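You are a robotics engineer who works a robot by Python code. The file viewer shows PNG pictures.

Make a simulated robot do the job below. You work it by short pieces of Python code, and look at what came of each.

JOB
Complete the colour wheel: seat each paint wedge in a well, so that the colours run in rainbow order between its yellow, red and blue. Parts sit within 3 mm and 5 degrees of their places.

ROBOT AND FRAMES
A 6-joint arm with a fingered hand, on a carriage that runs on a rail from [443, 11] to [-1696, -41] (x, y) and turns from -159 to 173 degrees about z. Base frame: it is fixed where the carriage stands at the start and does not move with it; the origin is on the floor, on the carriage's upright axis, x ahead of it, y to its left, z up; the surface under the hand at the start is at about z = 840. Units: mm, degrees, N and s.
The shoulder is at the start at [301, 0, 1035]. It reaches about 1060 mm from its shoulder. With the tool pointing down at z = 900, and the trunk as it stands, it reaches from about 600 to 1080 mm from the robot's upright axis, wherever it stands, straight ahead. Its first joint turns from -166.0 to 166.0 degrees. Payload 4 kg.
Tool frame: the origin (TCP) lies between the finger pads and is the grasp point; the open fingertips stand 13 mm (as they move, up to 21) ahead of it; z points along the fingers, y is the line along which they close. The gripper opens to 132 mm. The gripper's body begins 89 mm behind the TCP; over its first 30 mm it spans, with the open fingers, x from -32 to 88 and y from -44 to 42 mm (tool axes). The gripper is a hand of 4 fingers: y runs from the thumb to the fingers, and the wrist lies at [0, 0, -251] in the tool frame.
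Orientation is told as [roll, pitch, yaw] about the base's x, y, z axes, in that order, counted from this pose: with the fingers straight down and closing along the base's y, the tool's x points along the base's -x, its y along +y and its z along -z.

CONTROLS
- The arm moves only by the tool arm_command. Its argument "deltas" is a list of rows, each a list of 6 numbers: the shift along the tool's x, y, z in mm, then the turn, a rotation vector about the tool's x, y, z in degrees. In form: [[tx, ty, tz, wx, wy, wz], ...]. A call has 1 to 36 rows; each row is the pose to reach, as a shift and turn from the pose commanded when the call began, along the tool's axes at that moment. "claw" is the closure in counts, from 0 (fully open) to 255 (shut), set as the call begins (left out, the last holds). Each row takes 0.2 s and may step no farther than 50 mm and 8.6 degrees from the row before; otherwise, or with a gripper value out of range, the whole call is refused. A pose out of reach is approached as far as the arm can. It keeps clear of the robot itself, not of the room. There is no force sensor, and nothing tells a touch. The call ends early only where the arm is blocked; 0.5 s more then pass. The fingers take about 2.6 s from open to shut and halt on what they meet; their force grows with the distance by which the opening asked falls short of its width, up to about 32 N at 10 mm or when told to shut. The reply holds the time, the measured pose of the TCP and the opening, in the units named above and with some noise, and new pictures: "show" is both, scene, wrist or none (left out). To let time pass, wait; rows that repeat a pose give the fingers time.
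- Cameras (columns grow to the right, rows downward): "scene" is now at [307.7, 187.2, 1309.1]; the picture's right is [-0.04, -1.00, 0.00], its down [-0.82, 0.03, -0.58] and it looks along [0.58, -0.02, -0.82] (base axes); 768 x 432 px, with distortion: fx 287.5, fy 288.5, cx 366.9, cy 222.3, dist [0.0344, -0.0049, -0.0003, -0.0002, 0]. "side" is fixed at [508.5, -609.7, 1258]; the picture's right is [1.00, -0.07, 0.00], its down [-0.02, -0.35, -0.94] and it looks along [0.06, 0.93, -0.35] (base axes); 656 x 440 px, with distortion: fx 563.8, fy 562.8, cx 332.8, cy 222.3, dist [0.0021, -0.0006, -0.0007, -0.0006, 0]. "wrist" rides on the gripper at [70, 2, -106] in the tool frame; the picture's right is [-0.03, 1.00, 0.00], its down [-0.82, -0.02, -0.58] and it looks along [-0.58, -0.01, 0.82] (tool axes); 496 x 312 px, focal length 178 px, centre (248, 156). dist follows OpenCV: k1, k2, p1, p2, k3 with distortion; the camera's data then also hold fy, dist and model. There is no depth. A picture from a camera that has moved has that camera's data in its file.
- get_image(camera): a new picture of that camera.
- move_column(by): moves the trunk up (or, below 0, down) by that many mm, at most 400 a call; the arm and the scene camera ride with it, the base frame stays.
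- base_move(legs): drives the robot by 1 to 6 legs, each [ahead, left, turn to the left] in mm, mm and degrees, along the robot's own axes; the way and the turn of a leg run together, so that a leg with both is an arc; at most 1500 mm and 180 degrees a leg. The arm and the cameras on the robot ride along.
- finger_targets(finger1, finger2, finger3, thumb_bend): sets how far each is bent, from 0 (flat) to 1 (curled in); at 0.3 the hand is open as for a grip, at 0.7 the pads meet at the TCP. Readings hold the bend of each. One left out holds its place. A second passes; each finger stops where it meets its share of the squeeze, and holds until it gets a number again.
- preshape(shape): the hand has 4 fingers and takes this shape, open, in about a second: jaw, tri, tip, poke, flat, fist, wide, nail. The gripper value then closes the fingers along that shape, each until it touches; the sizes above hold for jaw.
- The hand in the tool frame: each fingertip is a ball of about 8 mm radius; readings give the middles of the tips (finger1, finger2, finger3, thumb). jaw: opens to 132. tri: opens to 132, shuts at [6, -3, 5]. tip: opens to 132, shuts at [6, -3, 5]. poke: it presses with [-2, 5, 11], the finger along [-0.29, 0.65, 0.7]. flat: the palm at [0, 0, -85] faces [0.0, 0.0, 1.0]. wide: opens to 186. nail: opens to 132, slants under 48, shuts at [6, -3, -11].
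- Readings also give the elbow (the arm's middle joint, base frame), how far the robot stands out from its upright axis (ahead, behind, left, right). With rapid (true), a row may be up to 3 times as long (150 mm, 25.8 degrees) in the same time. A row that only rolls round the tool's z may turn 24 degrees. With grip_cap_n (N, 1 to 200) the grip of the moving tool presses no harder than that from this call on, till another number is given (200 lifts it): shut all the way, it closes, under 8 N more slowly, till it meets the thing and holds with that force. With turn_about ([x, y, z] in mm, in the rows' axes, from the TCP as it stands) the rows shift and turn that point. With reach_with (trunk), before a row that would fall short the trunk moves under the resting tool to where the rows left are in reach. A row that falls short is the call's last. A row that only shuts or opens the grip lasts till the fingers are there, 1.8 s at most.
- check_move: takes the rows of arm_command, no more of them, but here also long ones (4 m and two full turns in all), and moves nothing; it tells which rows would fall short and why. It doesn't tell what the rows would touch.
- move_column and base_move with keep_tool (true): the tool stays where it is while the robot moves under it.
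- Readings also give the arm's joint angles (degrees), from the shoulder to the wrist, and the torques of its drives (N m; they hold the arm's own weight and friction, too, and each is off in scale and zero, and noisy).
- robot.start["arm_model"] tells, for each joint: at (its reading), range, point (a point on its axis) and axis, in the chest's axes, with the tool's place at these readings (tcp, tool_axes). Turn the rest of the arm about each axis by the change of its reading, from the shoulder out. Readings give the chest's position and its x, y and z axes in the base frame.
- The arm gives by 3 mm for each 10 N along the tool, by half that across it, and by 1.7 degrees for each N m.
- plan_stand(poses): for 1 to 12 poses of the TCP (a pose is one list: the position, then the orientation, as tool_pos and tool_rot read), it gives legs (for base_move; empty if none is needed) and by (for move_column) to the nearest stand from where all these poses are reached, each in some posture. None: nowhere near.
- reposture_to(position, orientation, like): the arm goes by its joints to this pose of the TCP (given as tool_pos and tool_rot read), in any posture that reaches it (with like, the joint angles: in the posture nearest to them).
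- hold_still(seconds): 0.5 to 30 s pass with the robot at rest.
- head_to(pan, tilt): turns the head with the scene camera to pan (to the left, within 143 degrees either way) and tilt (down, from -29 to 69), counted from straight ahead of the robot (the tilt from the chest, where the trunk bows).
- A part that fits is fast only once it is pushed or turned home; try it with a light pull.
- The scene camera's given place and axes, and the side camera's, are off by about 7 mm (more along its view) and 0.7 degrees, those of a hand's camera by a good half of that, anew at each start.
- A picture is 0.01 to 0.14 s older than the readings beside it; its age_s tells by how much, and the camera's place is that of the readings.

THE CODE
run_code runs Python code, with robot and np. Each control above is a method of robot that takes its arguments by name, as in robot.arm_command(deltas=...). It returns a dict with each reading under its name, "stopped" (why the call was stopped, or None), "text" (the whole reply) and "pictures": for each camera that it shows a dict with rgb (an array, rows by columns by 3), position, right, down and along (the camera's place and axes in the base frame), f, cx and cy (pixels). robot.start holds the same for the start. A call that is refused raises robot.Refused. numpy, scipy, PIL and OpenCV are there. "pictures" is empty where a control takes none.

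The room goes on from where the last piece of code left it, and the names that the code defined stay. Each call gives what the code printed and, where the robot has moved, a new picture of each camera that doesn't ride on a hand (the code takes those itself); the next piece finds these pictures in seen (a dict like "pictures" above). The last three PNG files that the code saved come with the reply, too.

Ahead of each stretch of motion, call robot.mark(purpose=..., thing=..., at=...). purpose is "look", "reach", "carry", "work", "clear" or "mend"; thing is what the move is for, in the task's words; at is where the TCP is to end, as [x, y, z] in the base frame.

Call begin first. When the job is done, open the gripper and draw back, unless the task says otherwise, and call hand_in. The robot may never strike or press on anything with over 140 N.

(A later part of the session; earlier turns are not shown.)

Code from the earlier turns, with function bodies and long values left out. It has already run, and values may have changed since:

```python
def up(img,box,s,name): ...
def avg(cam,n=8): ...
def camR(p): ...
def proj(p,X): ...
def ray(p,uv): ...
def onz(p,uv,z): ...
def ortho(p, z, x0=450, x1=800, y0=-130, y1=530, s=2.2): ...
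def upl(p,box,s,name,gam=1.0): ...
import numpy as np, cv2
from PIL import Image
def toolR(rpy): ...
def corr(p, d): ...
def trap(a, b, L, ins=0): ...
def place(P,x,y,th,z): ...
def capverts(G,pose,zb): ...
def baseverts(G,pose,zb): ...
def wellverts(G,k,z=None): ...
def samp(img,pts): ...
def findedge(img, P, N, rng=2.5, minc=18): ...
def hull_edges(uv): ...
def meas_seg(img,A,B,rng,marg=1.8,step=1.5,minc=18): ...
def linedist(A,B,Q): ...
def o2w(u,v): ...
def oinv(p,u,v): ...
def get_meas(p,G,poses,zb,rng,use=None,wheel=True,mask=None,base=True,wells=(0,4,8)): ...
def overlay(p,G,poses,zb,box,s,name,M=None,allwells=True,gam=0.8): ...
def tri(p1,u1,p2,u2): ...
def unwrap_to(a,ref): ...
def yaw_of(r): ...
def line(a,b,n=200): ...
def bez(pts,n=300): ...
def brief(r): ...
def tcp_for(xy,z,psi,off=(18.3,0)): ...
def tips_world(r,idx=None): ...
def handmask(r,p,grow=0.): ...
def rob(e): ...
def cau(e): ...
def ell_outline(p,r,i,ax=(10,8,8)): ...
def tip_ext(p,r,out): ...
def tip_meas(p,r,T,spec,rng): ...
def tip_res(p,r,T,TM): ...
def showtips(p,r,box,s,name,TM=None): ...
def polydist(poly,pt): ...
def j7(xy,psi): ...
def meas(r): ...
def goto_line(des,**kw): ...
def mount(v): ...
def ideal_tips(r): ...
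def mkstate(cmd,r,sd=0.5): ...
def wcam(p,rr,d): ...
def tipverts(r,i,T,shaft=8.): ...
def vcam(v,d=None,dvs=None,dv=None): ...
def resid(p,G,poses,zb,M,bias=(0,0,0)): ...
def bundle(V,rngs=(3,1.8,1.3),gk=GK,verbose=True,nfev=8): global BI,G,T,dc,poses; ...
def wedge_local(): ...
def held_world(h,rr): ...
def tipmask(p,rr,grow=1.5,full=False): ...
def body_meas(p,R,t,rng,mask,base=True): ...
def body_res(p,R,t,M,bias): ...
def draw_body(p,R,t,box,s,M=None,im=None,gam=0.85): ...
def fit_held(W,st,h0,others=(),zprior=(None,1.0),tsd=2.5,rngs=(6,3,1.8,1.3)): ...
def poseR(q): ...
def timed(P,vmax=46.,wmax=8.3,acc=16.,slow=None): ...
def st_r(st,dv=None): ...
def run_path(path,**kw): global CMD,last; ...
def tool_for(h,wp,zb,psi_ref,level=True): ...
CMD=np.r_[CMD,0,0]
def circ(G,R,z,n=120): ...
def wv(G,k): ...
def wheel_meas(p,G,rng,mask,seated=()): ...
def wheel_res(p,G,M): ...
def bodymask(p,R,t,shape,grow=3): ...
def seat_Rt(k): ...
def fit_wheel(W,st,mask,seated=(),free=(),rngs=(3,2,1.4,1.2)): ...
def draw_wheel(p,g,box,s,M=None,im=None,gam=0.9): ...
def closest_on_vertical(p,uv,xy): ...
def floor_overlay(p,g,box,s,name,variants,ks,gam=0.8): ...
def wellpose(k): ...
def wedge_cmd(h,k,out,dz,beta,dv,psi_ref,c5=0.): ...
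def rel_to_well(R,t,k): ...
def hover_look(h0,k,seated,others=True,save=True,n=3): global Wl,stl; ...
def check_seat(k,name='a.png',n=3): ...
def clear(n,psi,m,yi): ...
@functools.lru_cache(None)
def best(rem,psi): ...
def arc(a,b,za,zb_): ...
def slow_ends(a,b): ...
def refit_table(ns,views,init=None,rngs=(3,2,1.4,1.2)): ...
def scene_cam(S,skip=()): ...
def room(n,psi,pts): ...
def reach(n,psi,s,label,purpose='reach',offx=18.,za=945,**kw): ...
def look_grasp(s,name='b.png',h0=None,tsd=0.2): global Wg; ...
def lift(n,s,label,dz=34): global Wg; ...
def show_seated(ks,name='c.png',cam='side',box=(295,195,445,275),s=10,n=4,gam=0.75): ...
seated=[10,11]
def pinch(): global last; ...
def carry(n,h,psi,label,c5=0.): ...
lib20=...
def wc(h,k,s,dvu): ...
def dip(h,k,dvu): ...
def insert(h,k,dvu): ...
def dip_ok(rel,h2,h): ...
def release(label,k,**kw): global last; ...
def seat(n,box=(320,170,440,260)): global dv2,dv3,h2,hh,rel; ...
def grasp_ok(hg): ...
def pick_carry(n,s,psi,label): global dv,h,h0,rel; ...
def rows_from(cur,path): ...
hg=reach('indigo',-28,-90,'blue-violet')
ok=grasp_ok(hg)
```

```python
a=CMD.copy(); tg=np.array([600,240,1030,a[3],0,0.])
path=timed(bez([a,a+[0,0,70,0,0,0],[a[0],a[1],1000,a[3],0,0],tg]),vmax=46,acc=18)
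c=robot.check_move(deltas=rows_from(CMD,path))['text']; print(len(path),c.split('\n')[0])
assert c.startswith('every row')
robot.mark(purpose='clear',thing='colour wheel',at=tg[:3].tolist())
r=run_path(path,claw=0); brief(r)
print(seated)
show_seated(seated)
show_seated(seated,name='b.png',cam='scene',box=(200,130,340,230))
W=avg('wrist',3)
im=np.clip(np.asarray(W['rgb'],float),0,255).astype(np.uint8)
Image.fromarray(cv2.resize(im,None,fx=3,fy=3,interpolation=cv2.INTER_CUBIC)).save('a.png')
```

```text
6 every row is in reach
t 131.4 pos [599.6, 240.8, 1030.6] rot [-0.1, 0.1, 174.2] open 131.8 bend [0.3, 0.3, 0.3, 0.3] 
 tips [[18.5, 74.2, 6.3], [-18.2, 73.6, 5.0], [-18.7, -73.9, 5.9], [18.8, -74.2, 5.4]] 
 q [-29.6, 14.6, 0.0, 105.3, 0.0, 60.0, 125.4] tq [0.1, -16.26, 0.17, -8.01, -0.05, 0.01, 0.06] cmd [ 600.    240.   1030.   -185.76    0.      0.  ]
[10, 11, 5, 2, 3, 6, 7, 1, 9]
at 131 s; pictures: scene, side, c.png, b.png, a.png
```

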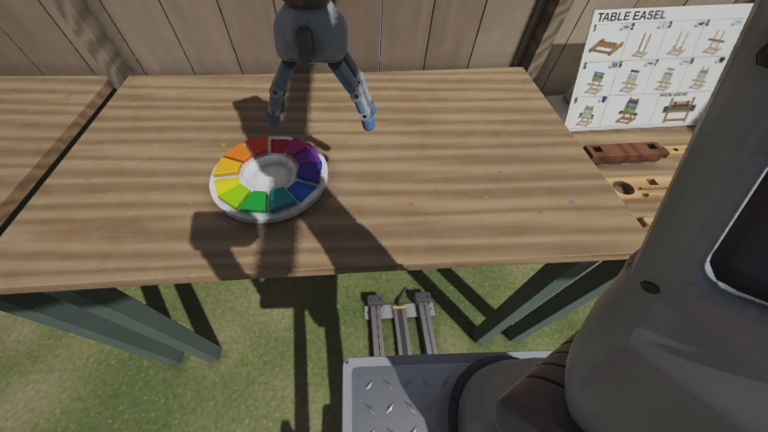

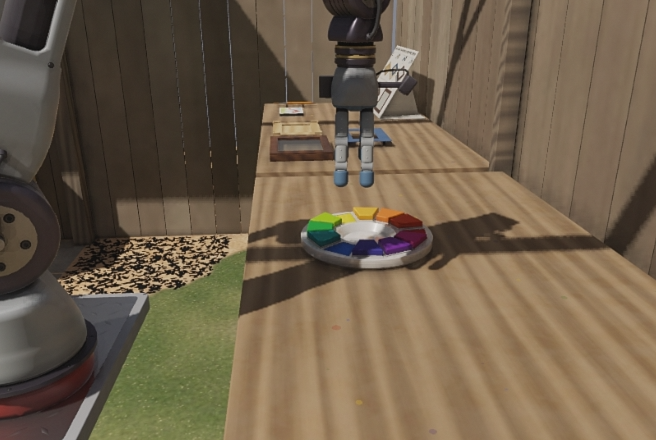

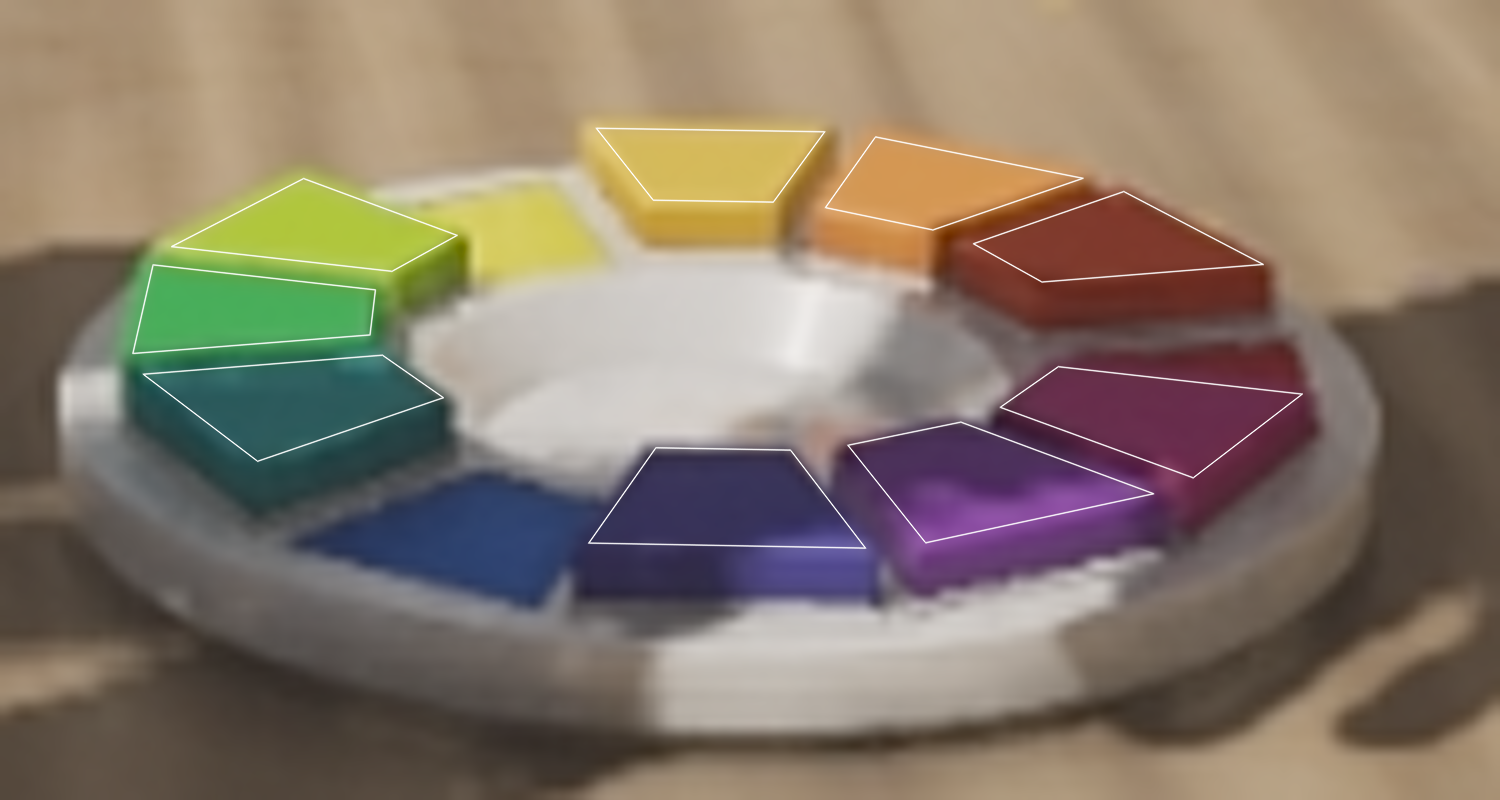

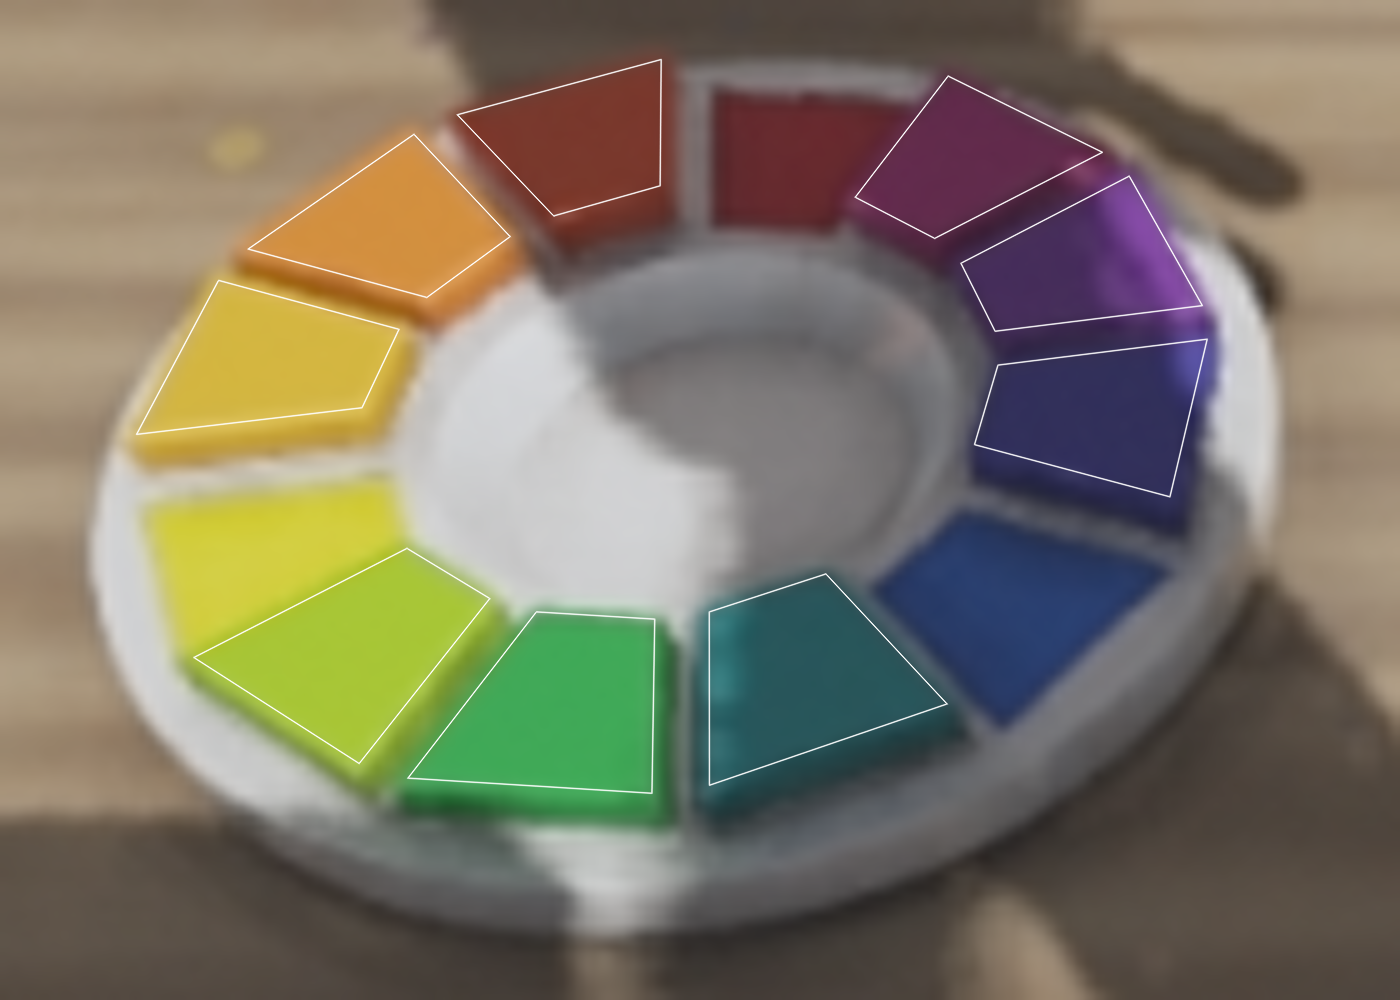

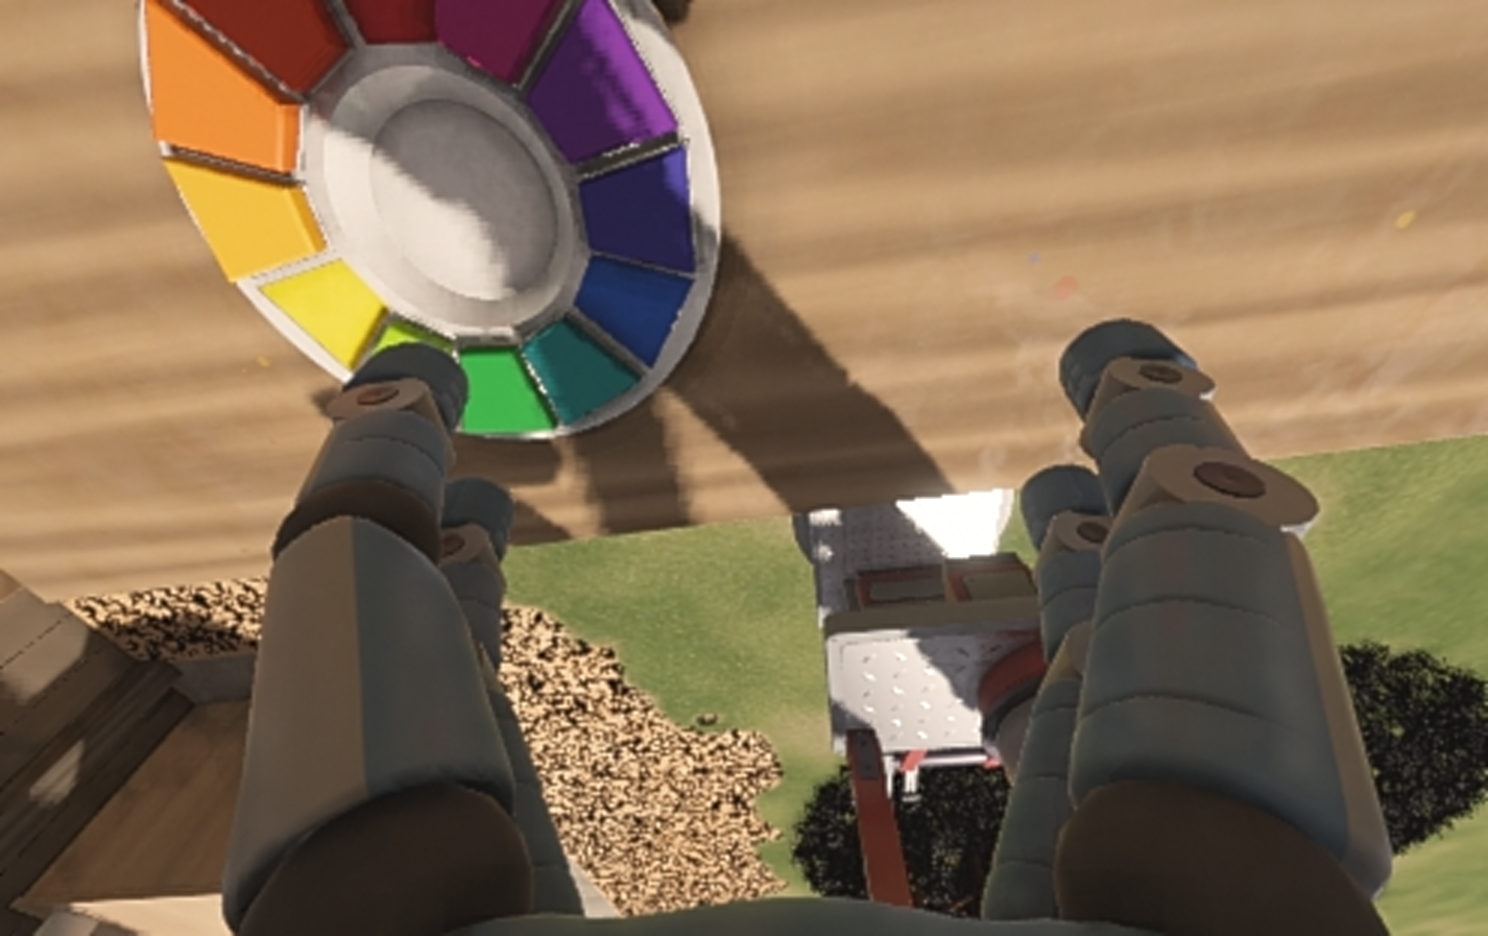

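Request:
hand_in()

```text
Handed in.
```

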